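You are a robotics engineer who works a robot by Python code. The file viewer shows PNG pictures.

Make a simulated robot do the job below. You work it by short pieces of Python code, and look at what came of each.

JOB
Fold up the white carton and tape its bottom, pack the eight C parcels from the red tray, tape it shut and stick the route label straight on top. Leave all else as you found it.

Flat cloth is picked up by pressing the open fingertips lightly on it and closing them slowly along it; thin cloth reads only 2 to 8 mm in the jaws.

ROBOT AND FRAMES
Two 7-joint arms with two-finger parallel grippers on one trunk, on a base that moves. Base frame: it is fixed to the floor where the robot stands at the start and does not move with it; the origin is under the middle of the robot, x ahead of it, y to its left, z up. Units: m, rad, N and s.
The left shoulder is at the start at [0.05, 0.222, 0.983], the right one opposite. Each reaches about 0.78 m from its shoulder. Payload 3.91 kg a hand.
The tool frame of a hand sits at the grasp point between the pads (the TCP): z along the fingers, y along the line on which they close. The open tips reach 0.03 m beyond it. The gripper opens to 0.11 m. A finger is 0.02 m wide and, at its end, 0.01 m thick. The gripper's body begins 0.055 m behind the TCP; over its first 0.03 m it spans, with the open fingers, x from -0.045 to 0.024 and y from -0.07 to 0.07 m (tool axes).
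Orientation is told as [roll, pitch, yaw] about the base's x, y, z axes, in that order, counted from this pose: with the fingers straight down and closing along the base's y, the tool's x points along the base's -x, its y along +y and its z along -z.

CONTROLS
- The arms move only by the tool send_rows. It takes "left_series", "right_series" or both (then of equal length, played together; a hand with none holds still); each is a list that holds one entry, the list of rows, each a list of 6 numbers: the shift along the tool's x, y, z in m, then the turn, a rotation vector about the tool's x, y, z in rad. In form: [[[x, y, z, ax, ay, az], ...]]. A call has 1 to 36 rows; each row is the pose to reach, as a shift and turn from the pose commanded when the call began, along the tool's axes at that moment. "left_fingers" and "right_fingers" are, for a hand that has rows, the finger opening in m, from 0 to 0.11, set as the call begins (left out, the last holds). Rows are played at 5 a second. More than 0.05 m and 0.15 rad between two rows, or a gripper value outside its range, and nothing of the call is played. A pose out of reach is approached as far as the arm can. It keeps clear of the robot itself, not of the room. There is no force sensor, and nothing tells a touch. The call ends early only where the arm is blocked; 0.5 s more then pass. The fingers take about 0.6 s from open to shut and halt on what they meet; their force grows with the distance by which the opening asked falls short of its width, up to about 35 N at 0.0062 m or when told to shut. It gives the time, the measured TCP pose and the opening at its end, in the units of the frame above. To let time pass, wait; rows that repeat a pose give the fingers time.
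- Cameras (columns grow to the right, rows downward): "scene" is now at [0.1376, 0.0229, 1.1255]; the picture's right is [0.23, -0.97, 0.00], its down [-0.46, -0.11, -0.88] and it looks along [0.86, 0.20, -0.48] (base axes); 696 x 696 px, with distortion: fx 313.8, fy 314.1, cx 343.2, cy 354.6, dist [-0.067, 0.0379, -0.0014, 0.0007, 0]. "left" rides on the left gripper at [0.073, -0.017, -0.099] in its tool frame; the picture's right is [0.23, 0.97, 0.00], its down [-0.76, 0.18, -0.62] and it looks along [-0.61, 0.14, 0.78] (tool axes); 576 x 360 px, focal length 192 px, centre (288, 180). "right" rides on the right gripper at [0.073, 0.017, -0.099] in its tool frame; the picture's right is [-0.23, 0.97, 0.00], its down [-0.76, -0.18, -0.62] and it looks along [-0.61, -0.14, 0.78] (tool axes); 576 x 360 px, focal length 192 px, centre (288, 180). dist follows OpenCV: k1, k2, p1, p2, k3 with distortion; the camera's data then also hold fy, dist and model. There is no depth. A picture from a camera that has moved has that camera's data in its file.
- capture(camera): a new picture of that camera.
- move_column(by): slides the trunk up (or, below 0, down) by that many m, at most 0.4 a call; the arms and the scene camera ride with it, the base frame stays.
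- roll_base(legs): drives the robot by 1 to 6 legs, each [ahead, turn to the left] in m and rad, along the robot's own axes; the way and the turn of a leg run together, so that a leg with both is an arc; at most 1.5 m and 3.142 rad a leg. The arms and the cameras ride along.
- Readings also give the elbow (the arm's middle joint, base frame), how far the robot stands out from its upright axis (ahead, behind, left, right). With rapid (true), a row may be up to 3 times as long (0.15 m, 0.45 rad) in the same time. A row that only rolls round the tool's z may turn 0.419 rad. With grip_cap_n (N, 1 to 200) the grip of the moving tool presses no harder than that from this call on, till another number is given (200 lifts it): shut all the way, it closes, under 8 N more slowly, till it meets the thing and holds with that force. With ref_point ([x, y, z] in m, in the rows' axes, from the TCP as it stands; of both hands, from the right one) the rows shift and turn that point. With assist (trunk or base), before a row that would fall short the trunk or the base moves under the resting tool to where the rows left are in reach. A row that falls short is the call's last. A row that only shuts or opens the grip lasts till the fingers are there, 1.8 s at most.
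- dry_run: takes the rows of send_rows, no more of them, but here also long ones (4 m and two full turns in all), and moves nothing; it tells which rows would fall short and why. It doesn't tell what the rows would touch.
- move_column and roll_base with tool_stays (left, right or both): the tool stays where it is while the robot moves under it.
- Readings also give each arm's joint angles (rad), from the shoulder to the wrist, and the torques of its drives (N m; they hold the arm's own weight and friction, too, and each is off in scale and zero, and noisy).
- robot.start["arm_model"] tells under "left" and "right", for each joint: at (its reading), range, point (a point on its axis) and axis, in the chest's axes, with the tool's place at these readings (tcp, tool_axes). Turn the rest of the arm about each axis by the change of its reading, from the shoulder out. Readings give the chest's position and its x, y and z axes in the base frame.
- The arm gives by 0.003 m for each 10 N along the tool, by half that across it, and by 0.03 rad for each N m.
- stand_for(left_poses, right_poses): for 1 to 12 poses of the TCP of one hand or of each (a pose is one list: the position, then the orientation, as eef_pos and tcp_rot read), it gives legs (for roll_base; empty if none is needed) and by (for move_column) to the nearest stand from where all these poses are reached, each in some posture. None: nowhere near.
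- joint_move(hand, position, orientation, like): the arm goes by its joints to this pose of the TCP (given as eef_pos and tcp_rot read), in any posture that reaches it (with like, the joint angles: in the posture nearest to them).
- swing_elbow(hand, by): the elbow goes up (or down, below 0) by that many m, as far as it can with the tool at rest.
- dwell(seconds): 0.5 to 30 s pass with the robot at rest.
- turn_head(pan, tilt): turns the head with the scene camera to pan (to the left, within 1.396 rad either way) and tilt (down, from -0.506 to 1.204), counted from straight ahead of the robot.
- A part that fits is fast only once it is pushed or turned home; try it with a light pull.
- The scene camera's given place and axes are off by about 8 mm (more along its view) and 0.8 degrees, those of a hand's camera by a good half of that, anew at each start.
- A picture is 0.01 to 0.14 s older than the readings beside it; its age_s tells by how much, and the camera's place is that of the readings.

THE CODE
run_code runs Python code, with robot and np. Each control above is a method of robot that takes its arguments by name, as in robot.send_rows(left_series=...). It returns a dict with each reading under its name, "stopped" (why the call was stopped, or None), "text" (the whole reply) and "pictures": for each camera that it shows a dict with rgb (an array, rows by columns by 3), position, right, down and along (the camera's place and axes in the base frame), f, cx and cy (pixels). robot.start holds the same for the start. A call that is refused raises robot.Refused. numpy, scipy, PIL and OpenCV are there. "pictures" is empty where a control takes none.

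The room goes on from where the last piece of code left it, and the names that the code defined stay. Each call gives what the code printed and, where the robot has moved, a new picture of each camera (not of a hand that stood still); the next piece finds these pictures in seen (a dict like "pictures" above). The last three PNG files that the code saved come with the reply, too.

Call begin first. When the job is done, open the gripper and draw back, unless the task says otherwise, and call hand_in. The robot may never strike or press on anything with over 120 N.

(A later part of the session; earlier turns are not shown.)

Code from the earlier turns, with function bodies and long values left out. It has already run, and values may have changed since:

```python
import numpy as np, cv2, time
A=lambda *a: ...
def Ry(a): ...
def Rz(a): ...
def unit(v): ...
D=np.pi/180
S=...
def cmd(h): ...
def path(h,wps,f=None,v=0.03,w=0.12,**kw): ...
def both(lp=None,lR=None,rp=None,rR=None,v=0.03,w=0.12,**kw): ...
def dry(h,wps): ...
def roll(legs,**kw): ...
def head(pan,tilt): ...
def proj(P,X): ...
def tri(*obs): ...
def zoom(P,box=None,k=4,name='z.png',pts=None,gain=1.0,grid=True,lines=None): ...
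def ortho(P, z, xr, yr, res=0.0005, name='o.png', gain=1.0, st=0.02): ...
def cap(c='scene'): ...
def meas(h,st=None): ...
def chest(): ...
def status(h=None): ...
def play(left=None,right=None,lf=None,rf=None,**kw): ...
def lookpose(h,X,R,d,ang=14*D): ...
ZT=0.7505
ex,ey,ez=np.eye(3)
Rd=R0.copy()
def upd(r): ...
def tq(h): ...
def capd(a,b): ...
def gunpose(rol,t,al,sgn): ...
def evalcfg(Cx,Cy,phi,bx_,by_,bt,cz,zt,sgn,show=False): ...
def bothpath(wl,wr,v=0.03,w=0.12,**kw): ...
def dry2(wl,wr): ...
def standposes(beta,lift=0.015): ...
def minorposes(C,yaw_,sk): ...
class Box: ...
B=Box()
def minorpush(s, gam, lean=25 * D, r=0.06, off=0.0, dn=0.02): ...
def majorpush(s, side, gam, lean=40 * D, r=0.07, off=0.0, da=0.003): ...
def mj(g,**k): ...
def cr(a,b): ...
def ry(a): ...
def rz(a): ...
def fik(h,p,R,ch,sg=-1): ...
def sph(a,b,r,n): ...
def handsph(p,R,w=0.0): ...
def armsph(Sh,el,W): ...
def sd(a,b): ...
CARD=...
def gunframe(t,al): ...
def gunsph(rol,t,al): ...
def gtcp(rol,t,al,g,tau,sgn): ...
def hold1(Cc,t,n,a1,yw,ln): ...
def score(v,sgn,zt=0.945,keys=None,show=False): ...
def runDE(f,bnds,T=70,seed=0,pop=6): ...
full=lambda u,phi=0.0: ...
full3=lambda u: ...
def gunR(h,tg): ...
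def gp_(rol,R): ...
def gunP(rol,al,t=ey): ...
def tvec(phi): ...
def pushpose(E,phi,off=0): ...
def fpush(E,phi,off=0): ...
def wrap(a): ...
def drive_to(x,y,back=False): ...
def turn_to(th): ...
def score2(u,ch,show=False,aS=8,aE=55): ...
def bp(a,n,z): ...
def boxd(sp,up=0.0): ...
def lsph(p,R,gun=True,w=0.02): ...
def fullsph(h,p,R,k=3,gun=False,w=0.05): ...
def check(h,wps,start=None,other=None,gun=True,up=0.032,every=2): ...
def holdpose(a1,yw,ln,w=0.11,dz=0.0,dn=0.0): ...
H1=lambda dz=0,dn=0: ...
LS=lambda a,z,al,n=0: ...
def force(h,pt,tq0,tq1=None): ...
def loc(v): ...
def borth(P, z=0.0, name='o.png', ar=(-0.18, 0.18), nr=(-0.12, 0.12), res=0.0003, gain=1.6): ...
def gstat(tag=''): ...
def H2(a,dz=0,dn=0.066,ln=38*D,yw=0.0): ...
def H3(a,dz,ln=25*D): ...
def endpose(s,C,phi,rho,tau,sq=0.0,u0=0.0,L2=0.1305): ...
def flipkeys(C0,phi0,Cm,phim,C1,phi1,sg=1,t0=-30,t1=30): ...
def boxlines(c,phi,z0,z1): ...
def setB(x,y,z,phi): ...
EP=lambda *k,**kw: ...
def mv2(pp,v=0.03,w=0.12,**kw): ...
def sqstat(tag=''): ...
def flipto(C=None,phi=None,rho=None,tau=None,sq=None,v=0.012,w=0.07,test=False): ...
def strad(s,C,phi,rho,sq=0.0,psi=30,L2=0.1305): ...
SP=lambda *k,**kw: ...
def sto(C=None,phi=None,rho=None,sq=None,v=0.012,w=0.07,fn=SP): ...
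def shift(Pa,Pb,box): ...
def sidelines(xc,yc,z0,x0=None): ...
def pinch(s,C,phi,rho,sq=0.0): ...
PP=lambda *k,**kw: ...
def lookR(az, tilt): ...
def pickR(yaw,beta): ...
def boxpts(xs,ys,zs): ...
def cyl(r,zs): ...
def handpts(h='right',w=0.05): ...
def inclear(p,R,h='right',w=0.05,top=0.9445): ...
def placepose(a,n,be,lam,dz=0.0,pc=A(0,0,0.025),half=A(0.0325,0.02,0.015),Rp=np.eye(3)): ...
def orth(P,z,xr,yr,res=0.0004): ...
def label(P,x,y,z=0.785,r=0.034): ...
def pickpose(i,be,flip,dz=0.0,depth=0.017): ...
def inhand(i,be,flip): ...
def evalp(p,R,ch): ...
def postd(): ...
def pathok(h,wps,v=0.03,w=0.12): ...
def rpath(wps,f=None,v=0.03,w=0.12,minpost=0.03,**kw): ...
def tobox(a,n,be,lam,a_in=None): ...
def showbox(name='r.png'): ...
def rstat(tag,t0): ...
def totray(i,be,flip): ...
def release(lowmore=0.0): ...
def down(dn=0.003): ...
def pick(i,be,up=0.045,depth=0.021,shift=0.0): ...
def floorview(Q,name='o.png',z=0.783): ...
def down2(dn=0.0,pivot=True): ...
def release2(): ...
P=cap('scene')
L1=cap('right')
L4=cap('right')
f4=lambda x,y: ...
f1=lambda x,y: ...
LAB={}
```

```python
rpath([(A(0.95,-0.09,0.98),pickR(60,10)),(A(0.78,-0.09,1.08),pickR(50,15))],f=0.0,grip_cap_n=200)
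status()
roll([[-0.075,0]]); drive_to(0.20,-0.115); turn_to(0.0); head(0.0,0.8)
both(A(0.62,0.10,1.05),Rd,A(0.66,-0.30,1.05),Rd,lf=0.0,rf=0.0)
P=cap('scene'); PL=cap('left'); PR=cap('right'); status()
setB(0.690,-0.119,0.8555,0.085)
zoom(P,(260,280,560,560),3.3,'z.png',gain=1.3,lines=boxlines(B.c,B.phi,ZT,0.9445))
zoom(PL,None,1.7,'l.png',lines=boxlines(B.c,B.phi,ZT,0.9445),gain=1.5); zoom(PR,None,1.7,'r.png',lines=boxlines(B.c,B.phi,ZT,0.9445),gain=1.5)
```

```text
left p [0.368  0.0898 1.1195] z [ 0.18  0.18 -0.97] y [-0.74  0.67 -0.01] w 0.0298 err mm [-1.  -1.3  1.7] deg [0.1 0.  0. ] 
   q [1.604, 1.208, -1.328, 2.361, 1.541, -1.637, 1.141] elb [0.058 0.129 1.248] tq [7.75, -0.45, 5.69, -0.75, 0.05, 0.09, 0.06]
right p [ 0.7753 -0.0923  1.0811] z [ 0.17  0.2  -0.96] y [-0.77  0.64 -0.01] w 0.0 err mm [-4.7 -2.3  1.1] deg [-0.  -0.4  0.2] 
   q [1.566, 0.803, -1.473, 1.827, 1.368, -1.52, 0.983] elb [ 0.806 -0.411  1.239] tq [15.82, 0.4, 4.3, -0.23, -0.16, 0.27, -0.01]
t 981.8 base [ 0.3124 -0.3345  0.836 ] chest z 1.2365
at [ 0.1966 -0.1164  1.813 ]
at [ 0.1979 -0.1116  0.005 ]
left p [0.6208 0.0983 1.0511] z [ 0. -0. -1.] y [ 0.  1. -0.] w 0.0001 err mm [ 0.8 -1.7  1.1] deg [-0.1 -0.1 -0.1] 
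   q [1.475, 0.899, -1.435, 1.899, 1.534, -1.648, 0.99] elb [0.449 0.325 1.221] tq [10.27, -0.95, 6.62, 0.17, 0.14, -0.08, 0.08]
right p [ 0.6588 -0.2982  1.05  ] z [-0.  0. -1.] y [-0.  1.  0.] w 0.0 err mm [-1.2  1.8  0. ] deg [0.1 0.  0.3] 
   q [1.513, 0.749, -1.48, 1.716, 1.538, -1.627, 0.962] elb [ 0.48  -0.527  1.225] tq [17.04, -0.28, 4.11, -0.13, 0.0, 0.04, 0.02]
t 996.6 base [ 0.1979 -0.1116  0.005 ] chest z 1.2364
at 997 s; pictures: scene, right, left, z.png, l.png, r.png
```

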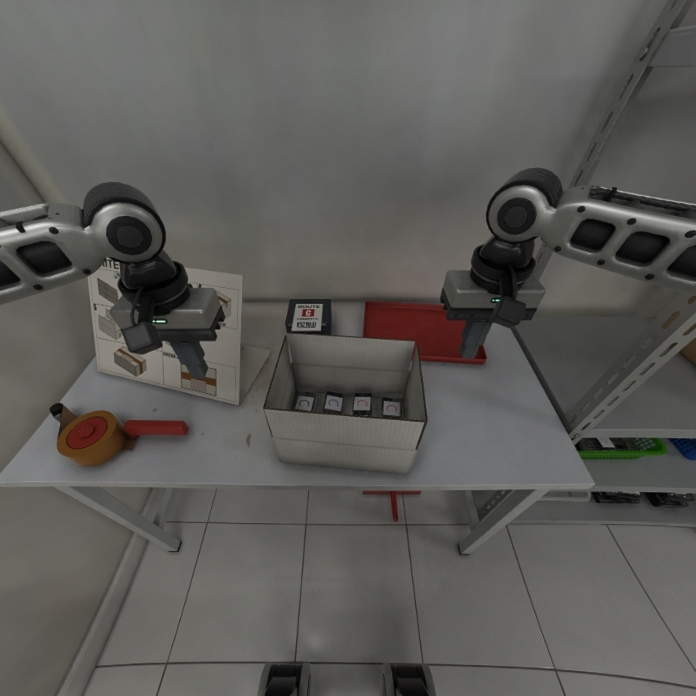

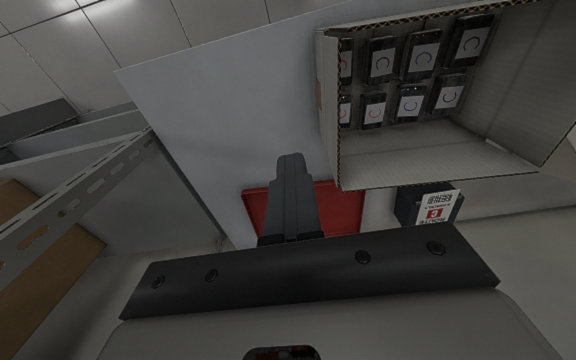

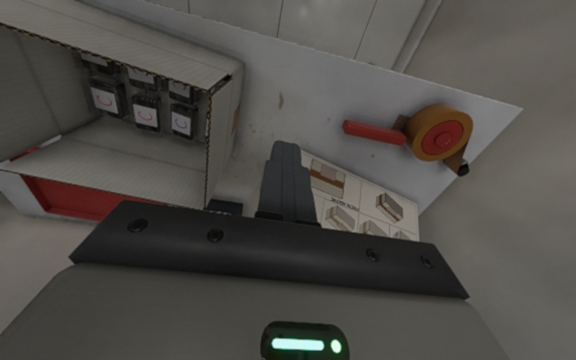

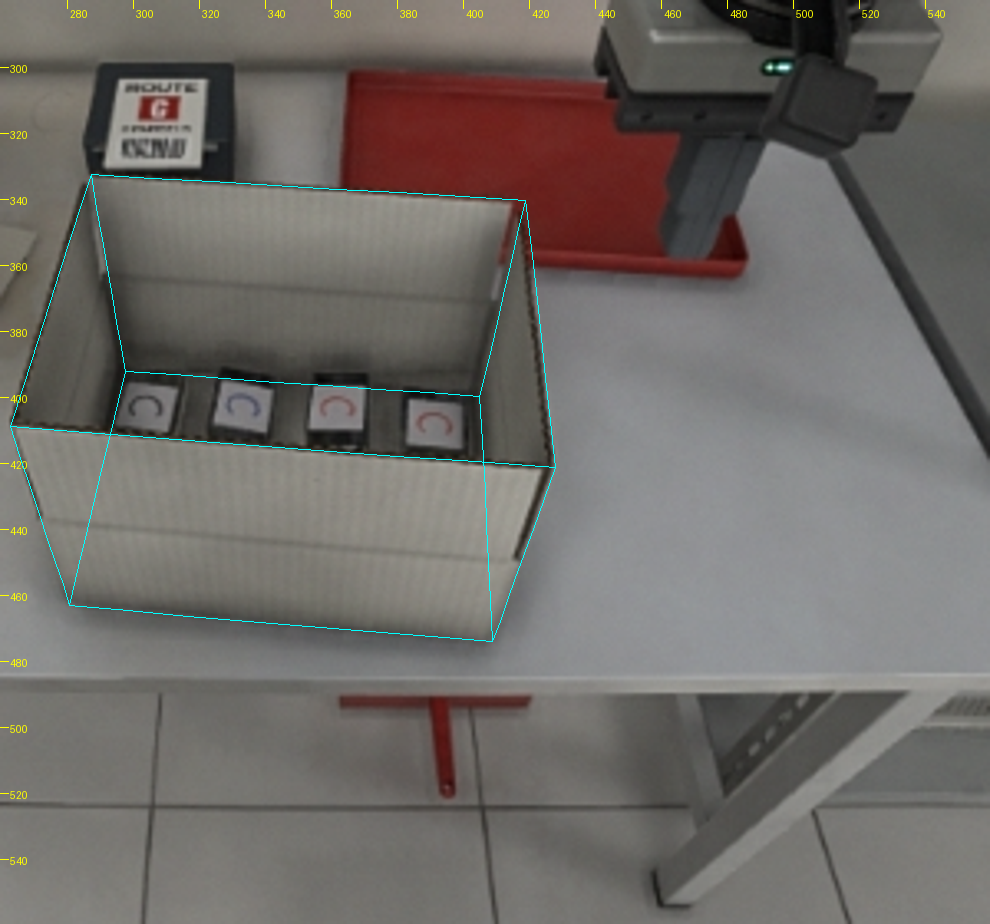

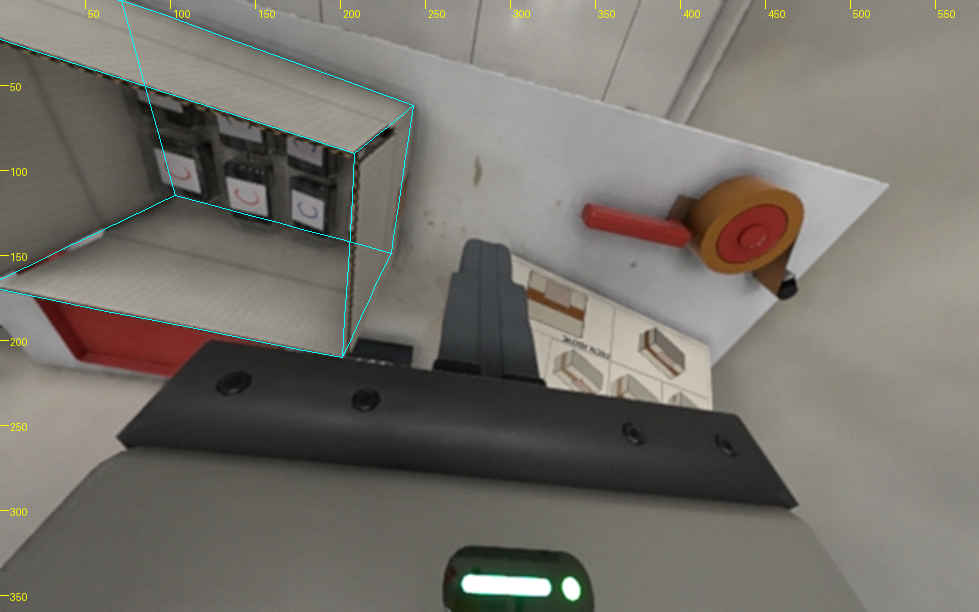

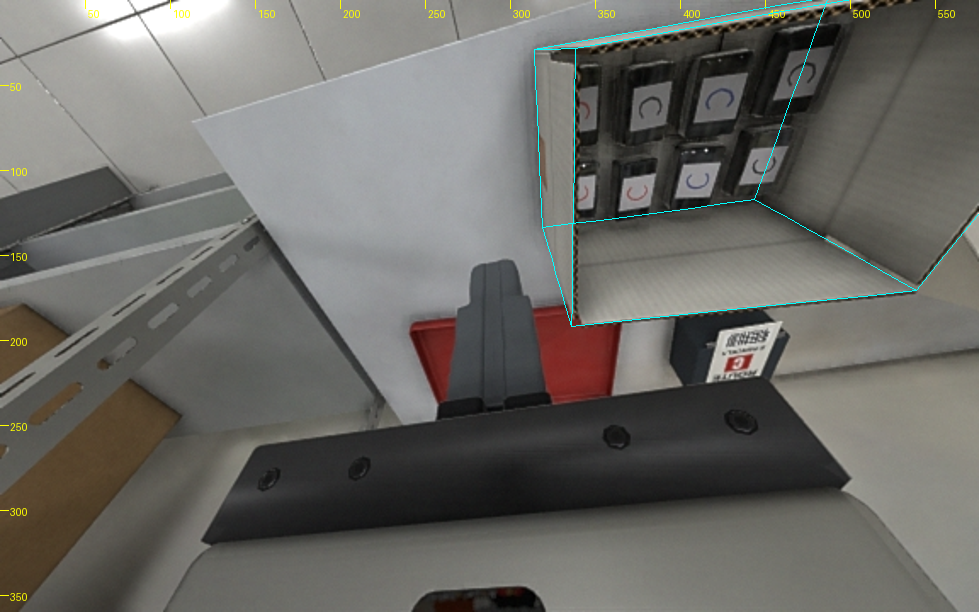

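```python
def wallview(Q,o,e1,e2,r1,r2,name,res=0.0003,gain=1.6):
    # picture of a plane: up=e2, left=e1
    Q2=dict(Q); e3=np.cross(e2,e1); M=np.array([e2,e1,e3]); Q2['position']=M@(Q['position']-o)
    for k in('right','down','along'): Q2[k]=M@Q[k]
    return ortho(Q2,0,r2,r1,res=res,name=name,gain=gain)
o=bp(0,-0.092,0); o[2]=0
wallview(P,o,B.t,ez,(-0.15,0.15),(0.74,0.96),'w1.png')
o=bp(0,0.089,0); o[2]=0
wallview(PR,o,B.t,ez,(-0.15,0.15),(0.74,0.96),'w2.png')
# card
R=Rz(-15*D)@Ry(-25*D)@Rd; p=lookpose('left',A(0.80,0.225,0.81),R,0.24,ang=20*D); print(p)
wl=[(A(0.62,0.2,1.0),R),(p,R)]; check('left',wl,gun=False,up=0.09)
if 'every' in dry('left',wl)['text']:
    path('left',wl,f=0.11); play(left=[cmd('left')]); Cd=cap('left')
    c0=A(0.755,0.138,0.7505); e1=unit(A(0.105,0.402,0)); e2=unit(A(0.095,-0.023,0.27)); e2=unit(e2-e1*(e2@e1))
    wallview(Cd,c0,e1,e2,(-0.01,0.22),(-0.01,0.20),'w3.png',res=0.00022,gain=1.5)
```

```text
[0.7404 0.2391 0.9203]
left 10 min margin,other,box,card,post [0.289 0.267 0.101 0.062 0.676] at [0 0 0 9 0]
every row is in reach
at 1000 s; pictures: scene, left, w1.png, w2.png, w3.png
```

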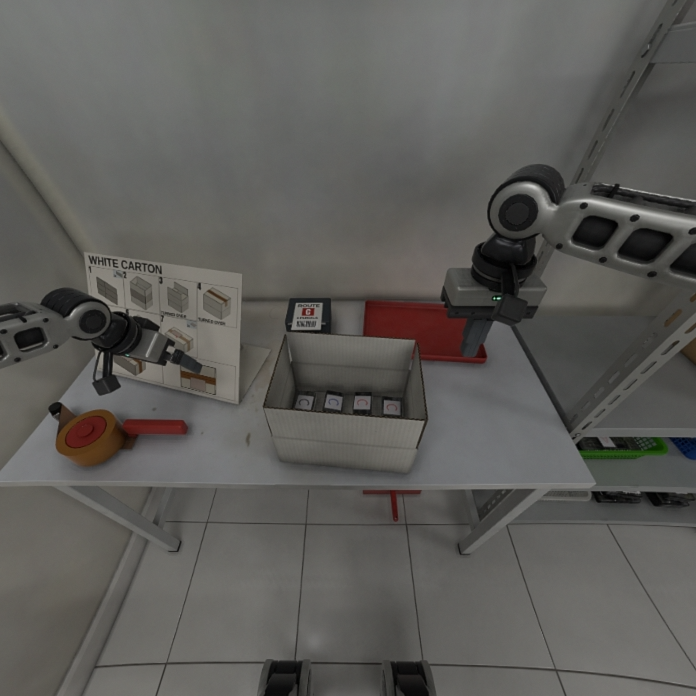

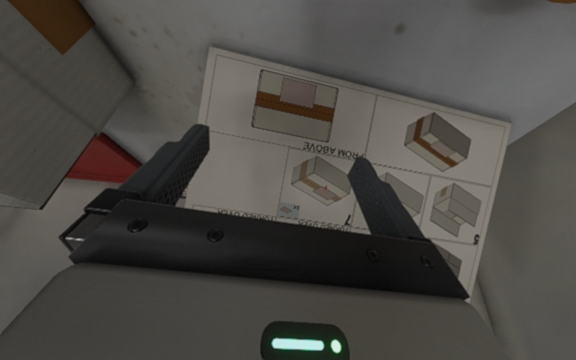

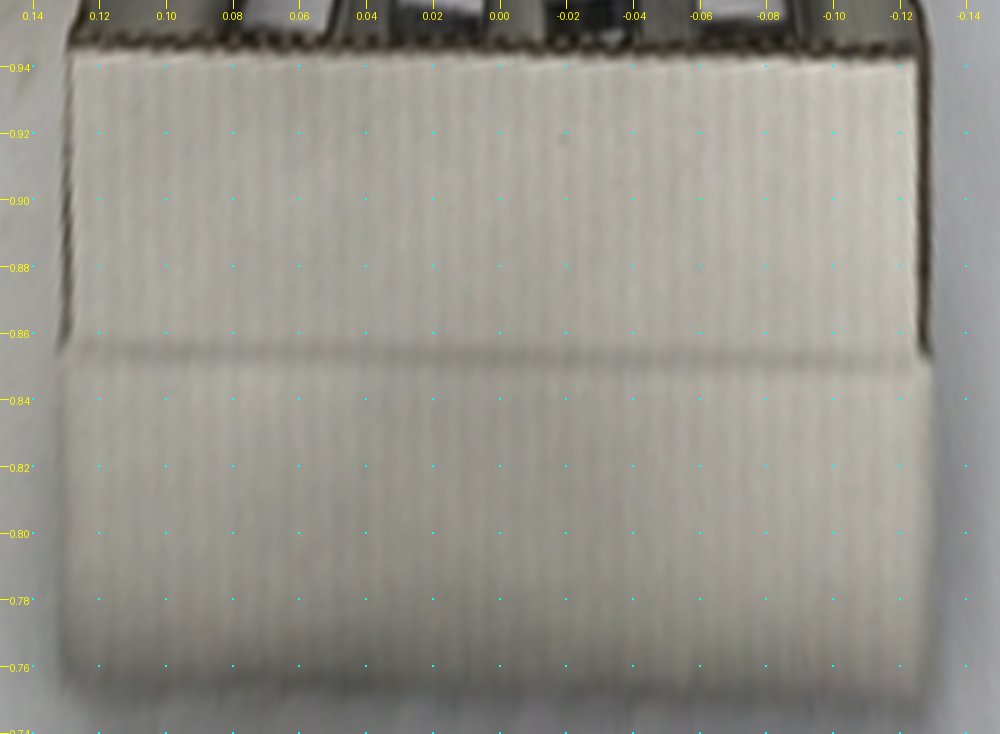

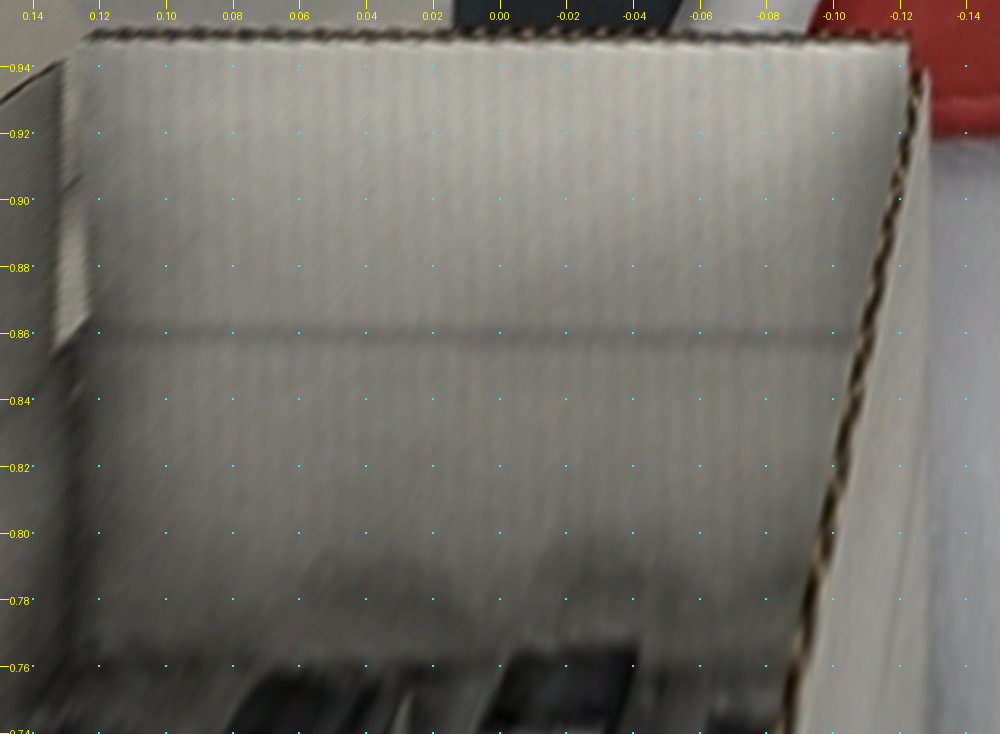

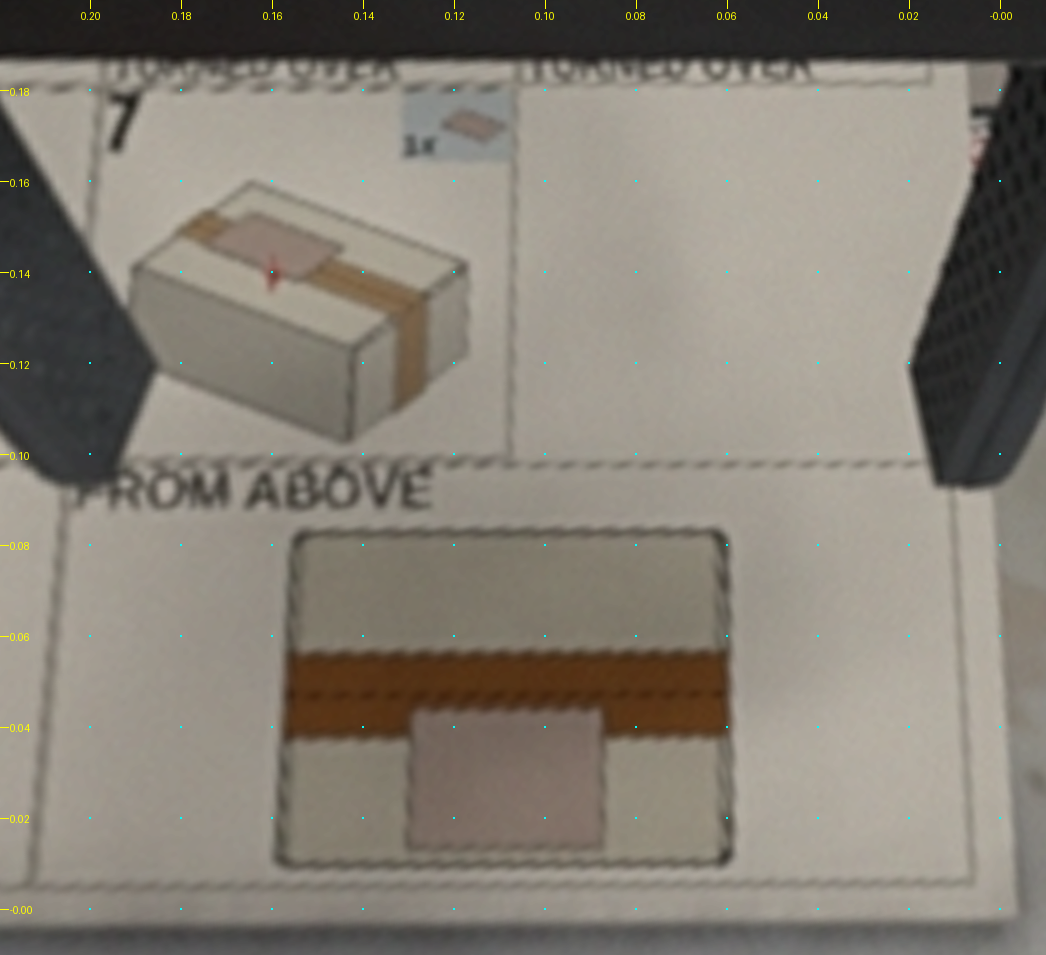

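```python
setB(0.6895,-0.1185,0.8565,0.087)
mn=lambda g,**k:(minorpush(1,g*D,r=0.065,dn=0.022,**k),minorpush(-1,g*D,r=0.065,dn=0.022,**k))
a=mn(0,off=0.02)
wl=[(A(0.70,0.18,1.0),Rz(-10*D)@Ry(-10*D)@Rd),(a[0][0]+A(0,0,0.04),a[0][1]),a[0]]; wr=[(A(0.68,-0.30,1.03),Rd),(a[1][0]+A(0,0,0.04),a[1][1]),a[1]]
check('left',wl,gun=False,up=0.0); check('right',wr,gun=False,up=0.0)
for g in(0,60,115):
    l,r=mn(g); print(g,np.round(l[0],3),np.round(fik('left',*l,chest())[1],2),np.round(fik('right',*r,chest())[1],2),'card',round(sd(handsph(*l),CARD),3),inclear(*l,'left',0.0),inclear(*r,'right',0.0))
if dry2(wl,wr): bothpath(wl,wr,lf=0.0,rf=0.0,v=0.025,grip_cap_n=200)
P=cap('scene'); zoom(P,(180,220,520,500),3,'z.png',gain=1.3)
```

```text
left 11 min margin,other,box,card,post [0.475 0.242 0.065 0.062 0.634] at [ 3  8 10 10  9]
right 7 min margin,other,box,card,post [0.456 0.386 0.083 0.35  0.176] at [0 4 6 6 4]
0 [0.725 0.03  0.944] [0.24 0.38 0.53 0.68 0.84 0.68] [0.25 0.4  0.57 0.75 0.93 0.65] card 0.064 [-0.04   0.257  0.057  0.101] [ 0.257 -0.04   0.057  0.101]
60 [ 0.72  -0.027  0.912] [0.35 0.48 0.62 0.77 0.86 0.67] [0.37 0.51 0.67 0.84 0.96 0.65] card 0.082 [-0.0533  0.1999  0.022   0.087 ] [ 0.1999 -0.0533  0.022   0.087 ]
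115 [ 0.719 -0.031  0.852] [0.5  0.61 0.71 0.71 0.71 0.66] [0.52 0.64 0.79 0.91 0.91 0.65] card 0.073 [-0.0684  0.1775  0.022   0.006 ] [ 0.1775 -0.0684  0.022   0.006 ]
every row is in reach
at 1003 s; pictures: scene, right, left, z.png
```

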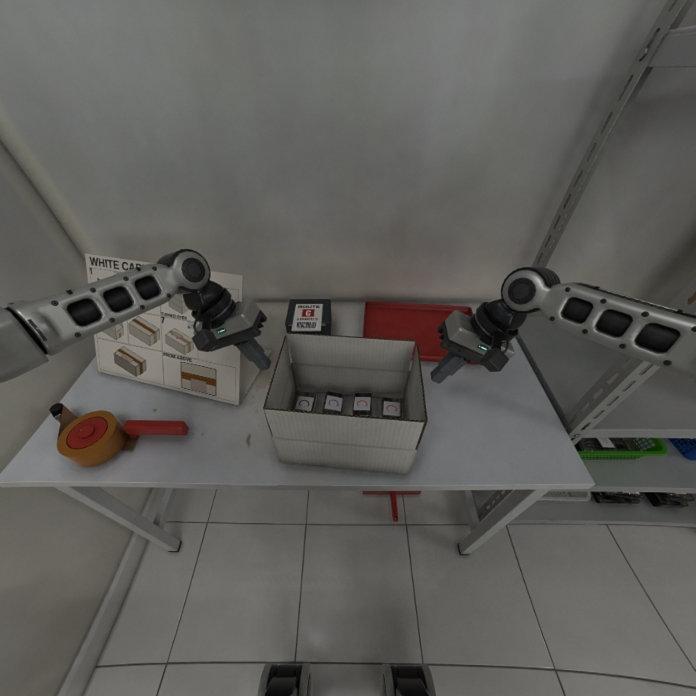

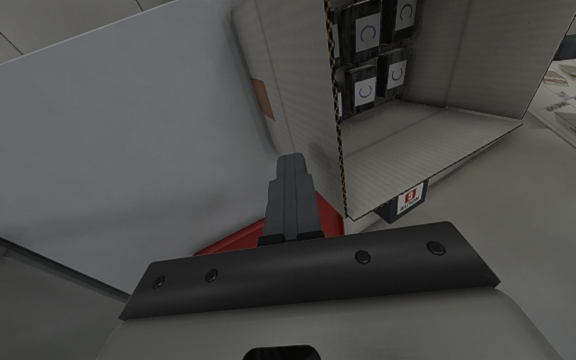

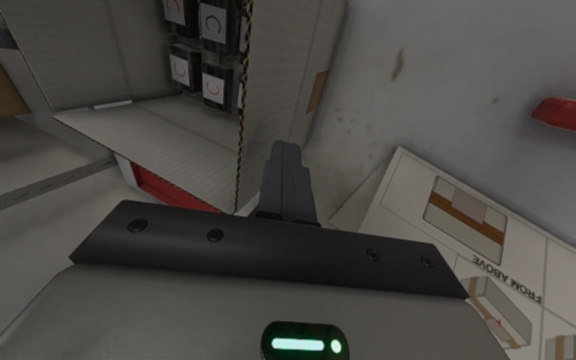

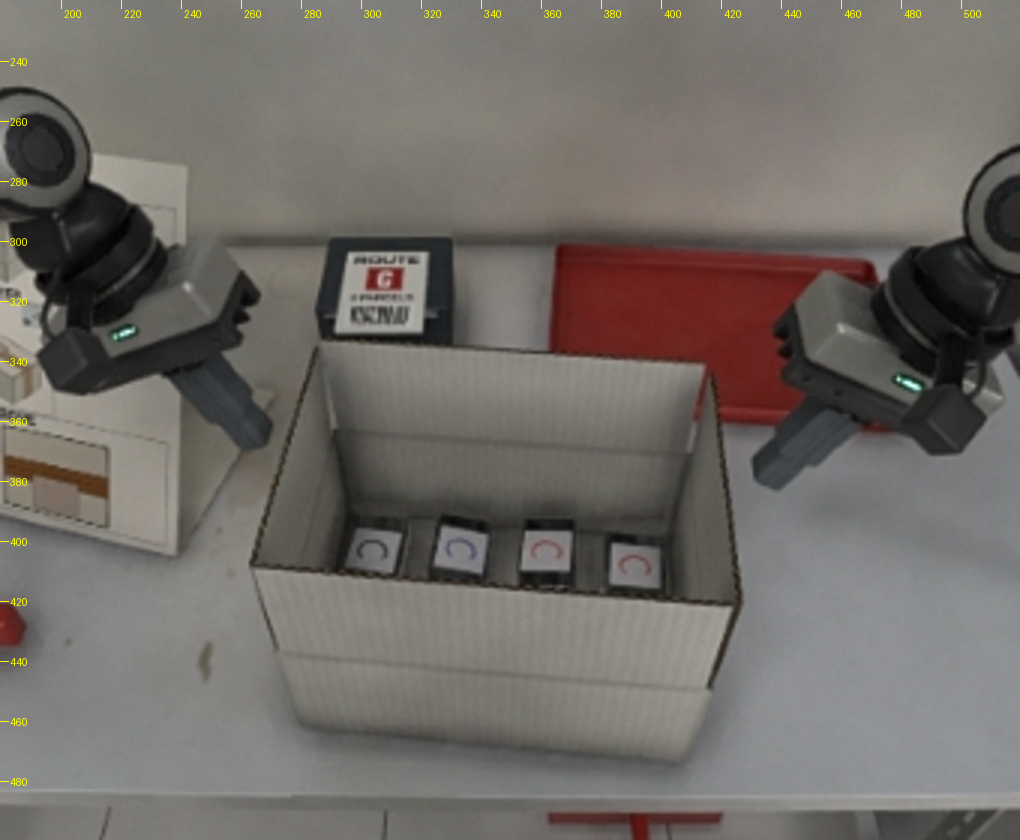

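```python
def seq(fn,gs,**k):
    pp=[fn(g,**k) for g in gs]; return play(left=[x[0] for x in pp],right=[x[1] for x in pp])
mv2(mn(0,off=0.004),v=0.008)
seq(mn,np.arange(0,91,6)); tl0=tq('left'); tr0=tq('right')
P1=cap('scene'); zoom(P1,(180,220,520,500),3,'z1.png',gain=1.3)
seq(mn,[95,100,105,109,112,114]); sqstat('114'); upd(robot.dwell(seconds=3))
seq(mn,[110,104,98,92,86,80,74,68])
P=cap('scene'); zoom(P,(180,220,520,500),3,'z.png',gain=1.3)
```

```text
114 l F [-1.6 -2.5 -0.6] dev [-2.1 -1.2  5.4] r F [-3.2  0.7  0.6] dev [ 2.5 -0.6  3.3]
at 1015 s; pictures: scene, right, left, z1.png, z.png
```

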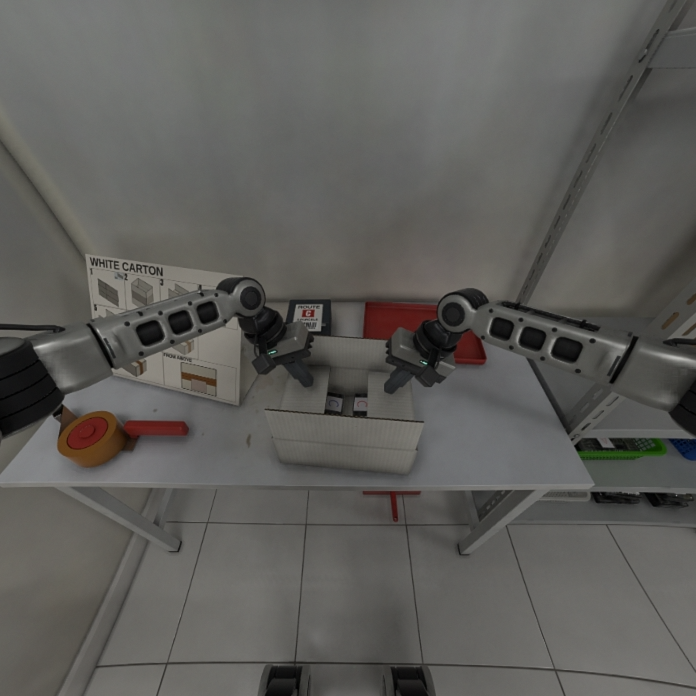

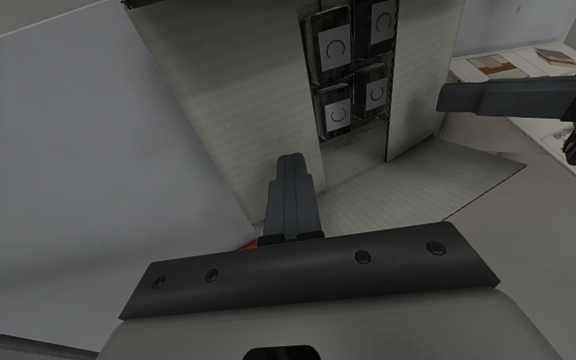

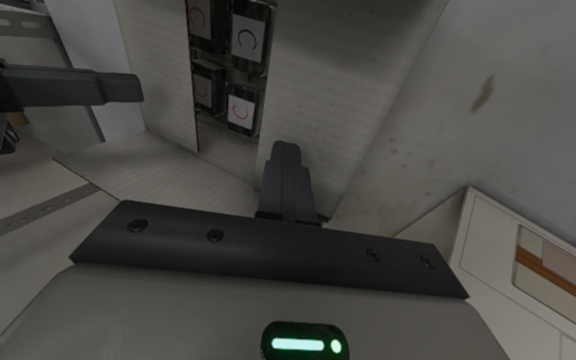

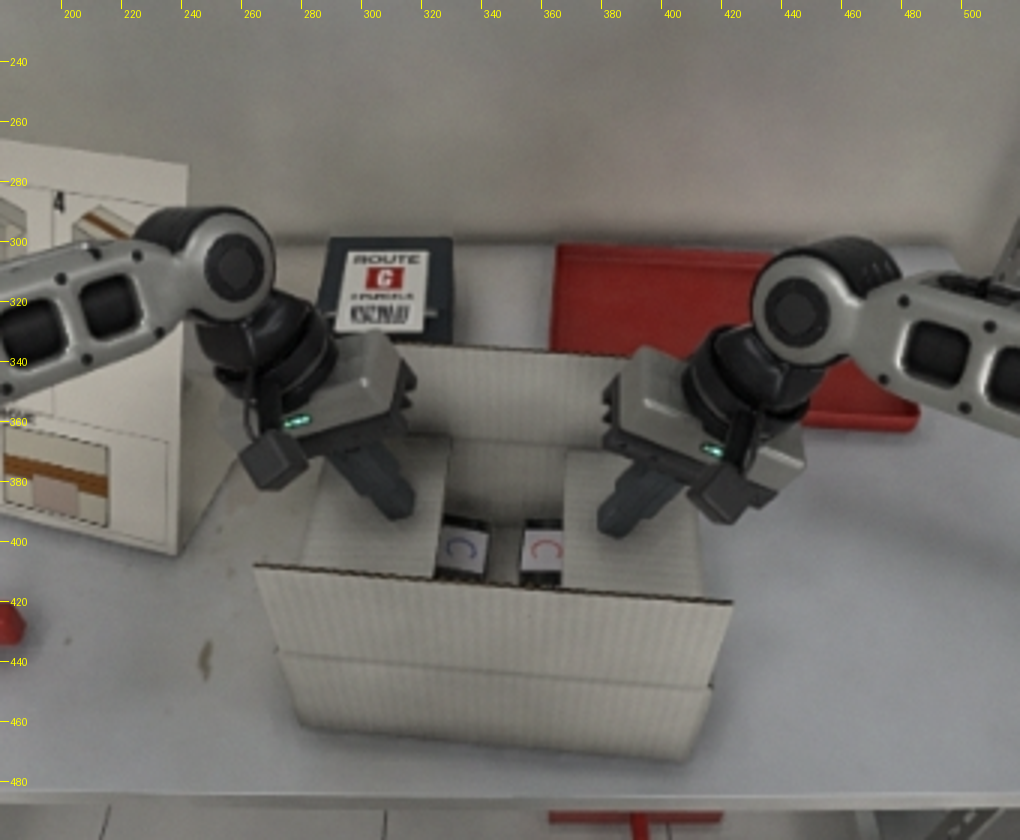

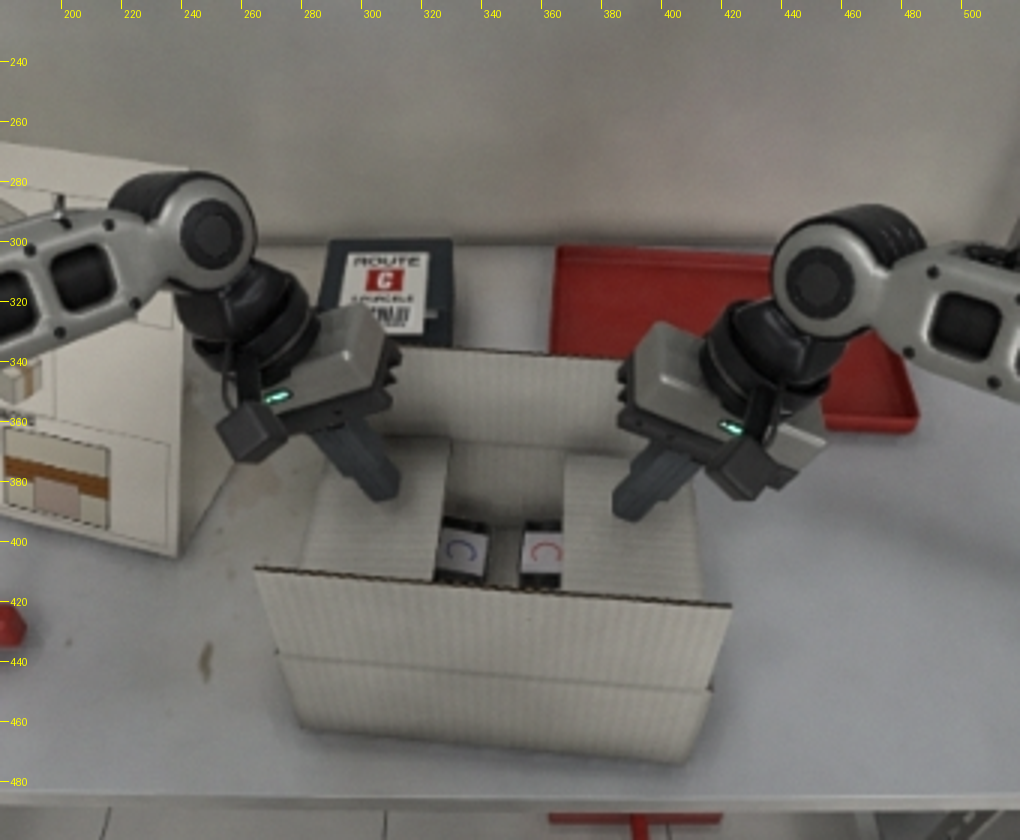

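```python
a=mj(0,off=0.018); l0,r0=cmd('left'),cmd('right')
wl=[(l0[0]+A(0,0.01,0.10),l0[1]),(a[0][0]+A(0,0.01,0.075),a[0][1]),a[0]]; wr=[(r0[0]+A(0,-0.01,0.10),r0[1]),(a[1][0]+A(0,-0.01,0.075),a[1][1]),a[1]]
print(np.round(a[0][0],3),np.round(a[1][0],3))
check('left',wl,gun=False,up=0.0,other=wr[1]); check('right',wr,gun=False,up=0.0,other=wl[1])
for g in(0,45,90):
    l,r=mj(g); print(g,np.round(fik('left',*l,chest())[1],2),np.round(fik('right',*r,chest())[1],2),'card',round(sd(handsph(*l),CARD),3),'hands',round(sd(handsph(*l),handsph(*r)),3))
if dry2(wl,wr): bothpath(wl,wr,v=0.025,w=0.1)
P=cap('scene'); zoom(P,(180,220,520,500),3,'z.png',gain=1.3); status()
```

```text
[ 0.572 -0.093  0.957] [ 0.807 -0.144  0.957]
left 21 min margin,other,box,card,post [0.501 0.058 0.036 0.089 0.521] at [17  0  0  0 20]
right 21 min margin,other,box,card,post [0.278 0.109 0.018 0.238 0.184] at [20  9  0 20  3]
0 [0.42 0.62 0.67 0.67 0.67 0.58] [0.48 0.48 0.48 0.48 0.48 0.45] card 0.206 hands 0.106
45 [0.47 0.65 0.83 0.93 0.91 0.61] [0.57 0.68 0.76 0.81 0.82 0.58] card 0.16 hands 0.065
90 [0.56 0.71 0.84 0.89 0.9  0.62] [0.61 0.73 0.82 0.87 0.89 0.64] card 0.117 hands 0.021
every row is in reach
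left p [ 0.5699 -0.0921  0.9599] z [-0.05 -0.64 -0.77] y [ 1.   -0.08  0.  ] w 0.0 err mm [-1.9  1.3  2.9] deg [-0.1 -0.   0.2] 
   q [1.072, 0.723, -1.419, 1.927, 1.536, -0.92, -0.609] elb [0.456 0.292 1.126] tq [10.46, 0.1, 6.24, 2.14, 0.42, 0.46, 0.1]
right p [ 0.8069 -0.1437  0.959 ] z [ 0.05  0.64 -0.76] y [-1.    0.08  0.  ] w 0.0 err mm [-0.4 -0.1  2. ] deg [0.2 0.  0.3] 
   q [1.225, 0.164, -1.21, 0.627, 1.791, -1.166, -1.236] elb [ 0.529 -0.369  1.143] tq [21.92, 0.16, 2.48, 1.82, 0.46, 0.34, 0.11]
t 1020.1 base [ 0.1979 -0.1116  0.005 ] chest z 1.2361
at 1020 s; pictures: scene, right, left, z.png
```

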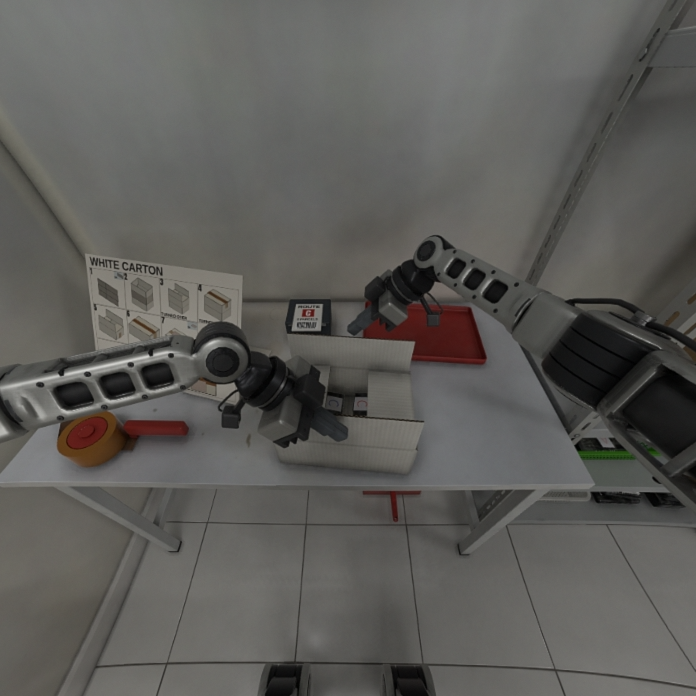

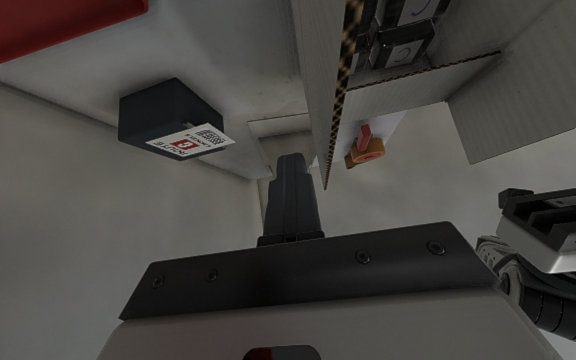

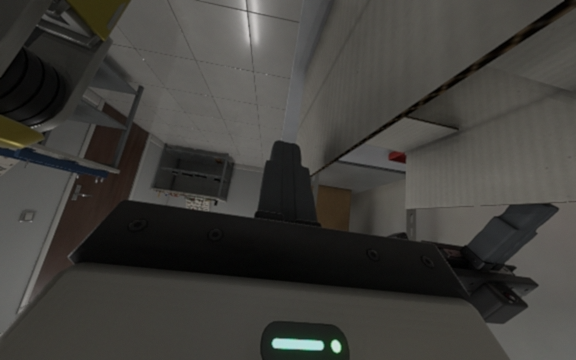

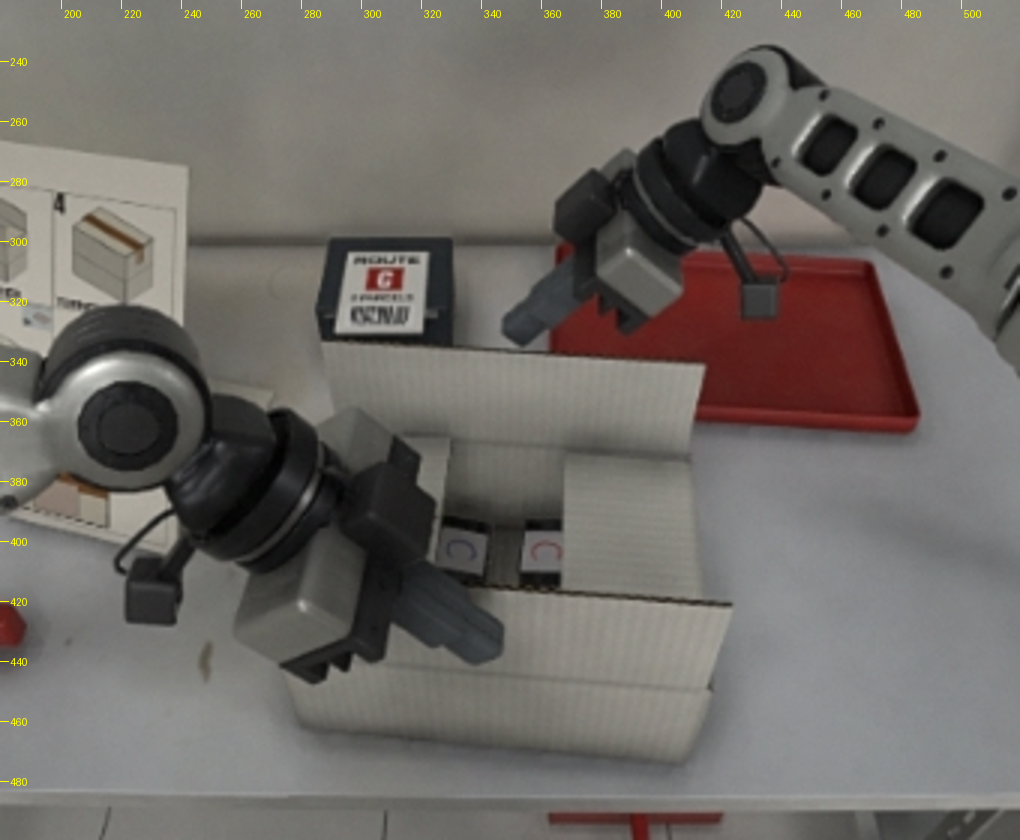

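```python
mv2(mj(0,off=0.004),v=0.008)
seq(mj,np.arange(0,81,5)); tl0=tq('left'); tr0=tq('right'); sqstat('80')
for g,off in((85,0),(88,0),(90,0),(90,-0.002),(90,-0.004),(90,-0.006)):
    mv2(mj(g,off=off),v=0.004); sqstat('%d %.3f'%(g,off))
    tz=[(meas(h)[0]+meas(h)[1]@A(0.009,0,0.029))[2] for h in('left','right')]; print('   tip z',np.round(tz,4))
    if min(force('left',meas('left')[0],tl0)[2],force('right',meas('right')[0],tr0)[2])>3.5: break
P=cap('scene'); zoom(P,(200,260,500,500),3.3,'z.png',gain=1.3)
```

```text
80 l F [ 0.  0. -0.] dev [-4.1 -1.2  6. ] r F [ 0.  0. -0.] dev [ 3.5 -1.3  4.4]
85 0.000 l F [ 0.6  0.2 -0.2] dev [-2.8 -1.1  5. ] r F [-0.4 -2.   0.6] dev [ 3.8 -1.7  5.1]
   tip z [0.8715 0.8716]
88 0.000 l F [ 1.1  0.  -0.5] dev [-1.8 -1.1  5.7] r F [-1.4 -1.   1. ] dev [ 3.6 -0.2  3.1]
   tip z [0.8685 0.866 ]
90 0.000 l F [ 1.7 -1.6 -1.3] dev [-1.6 -2.4  4.6] r F [-2.9  0.5  0.3] dev [ 3.2 -0.1  3.8]
   tip z [0.8651 0.8642]
90 -0.002 l F [ 3.3 -2.  -0.4] dev [-0.2 -0.6  5.6] r F [-4.3 -0.3  1.3] dev [2.5 1.4 2.8]
   tip z [0.8641 0.8612]
90 -0.004 l F [ 2.9 -0.9 -0.4] dev [-1.1 -1.4  5.6] r F [-4.3 -0.4  1.2] dev [2.6 0.5 1.9]
   tip z [0.8621 0.8584]
90 -0.006 l F [ 3.7 -0.7 -1.1] dev [-0.9 -1.3  6.3] r F [-5.7 -2.2  1.7] dev [2.9 0.6 2.8]
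   tip z [0.8608 0.8573]
at 1029 s; pictures: scene, right, left, z.png
```

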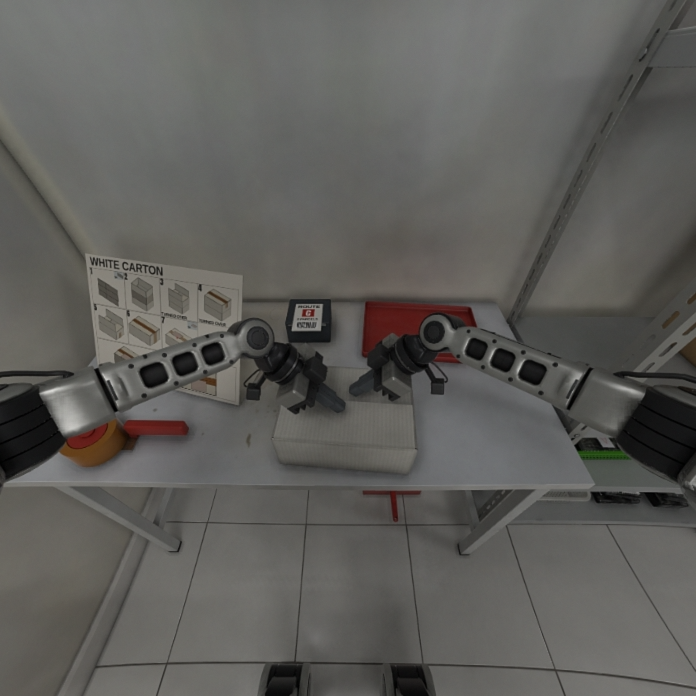

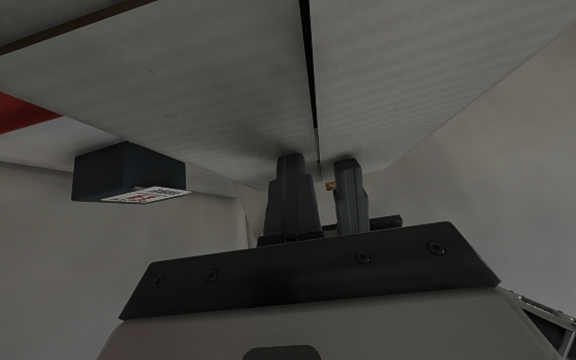

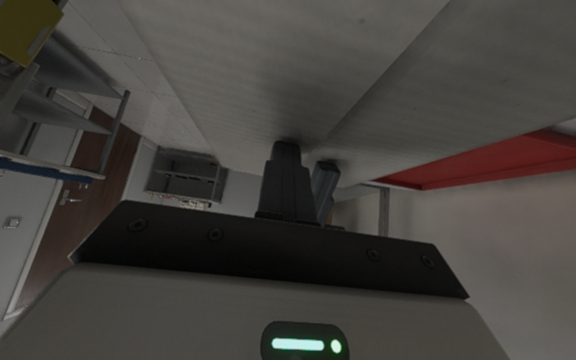

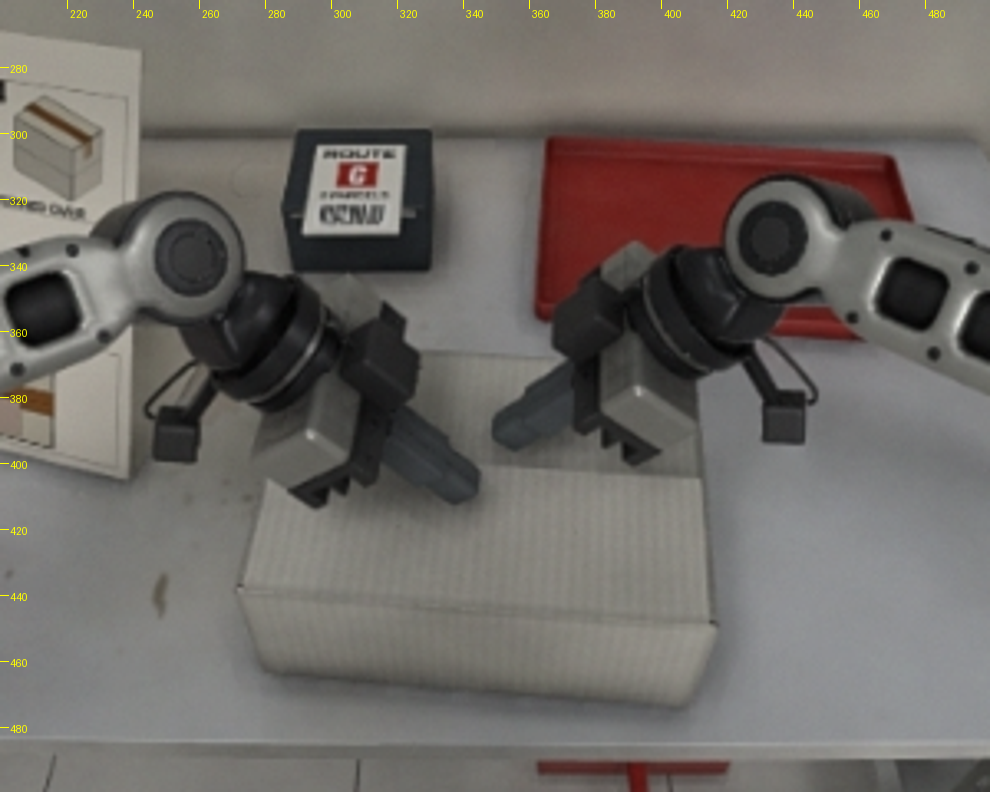

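```python
tl0=tq('left'); tr0=tq('right'); ol,orr=-0.006,-0.006
for k in range(6):
    fl=force('left',meas('left')[0],tl0)[2]; fr=force('right',meas('right')[0],tr0)[2]
    if fl>3 and fr>3: break
    if fl<=3: ol-=0.002
    if fr<=3 and (k>0): orr-=0.0015
    mv2((mj(90,off=ol)[0],mj(90,off=orr)[1]),v=0.004); sqstat('%.4f %.4f'%(ol,orr))
    print('   tip z',np.round([(meas(h)[0]+meas(h)[1]@A(0.009,0,0.029))[2] for h in('left','right')],4))
P=cap('scene'); zoom(P,(240,320,460,490),4.5,'z.png',gain=1.3)
```

```text
-0.0080 -0.0060 l F [0.4 0.1 0.7] dev [-0.7 -1.   5.6] r F [ 1.1  0.5 -0.9] dev [2.9 0.6 2.6]
   tip z [0.8581 0.8571]
-0.0100 -0.0075 l F [0.5 0.3 1.2] dev [-0.6 -0.5  5.5] r F [0.7 0.3 0.4] dev [1.2 0.1 2.5]
   tip z [0.856  0.8555]
-0.0120 -0.0090 l F [-1.1  2.8  0.4] dev [-0.5 -0.8  7.2] r F [ 1.7 -0.3  1.9] dev [1.2 0.1 3.7]
   tip z [0.8557 0.8552]
-0.0140 -0.0105 l F [1.3 1.5 4.5] dev [-0.4 -0.8  9.2] r F [-1.6 -1.5  5.5] dev [1.2 0.  5.3]
   tip z [0.8556 0.8552]
at 1031 s; pictures: scene, left, z.png
```

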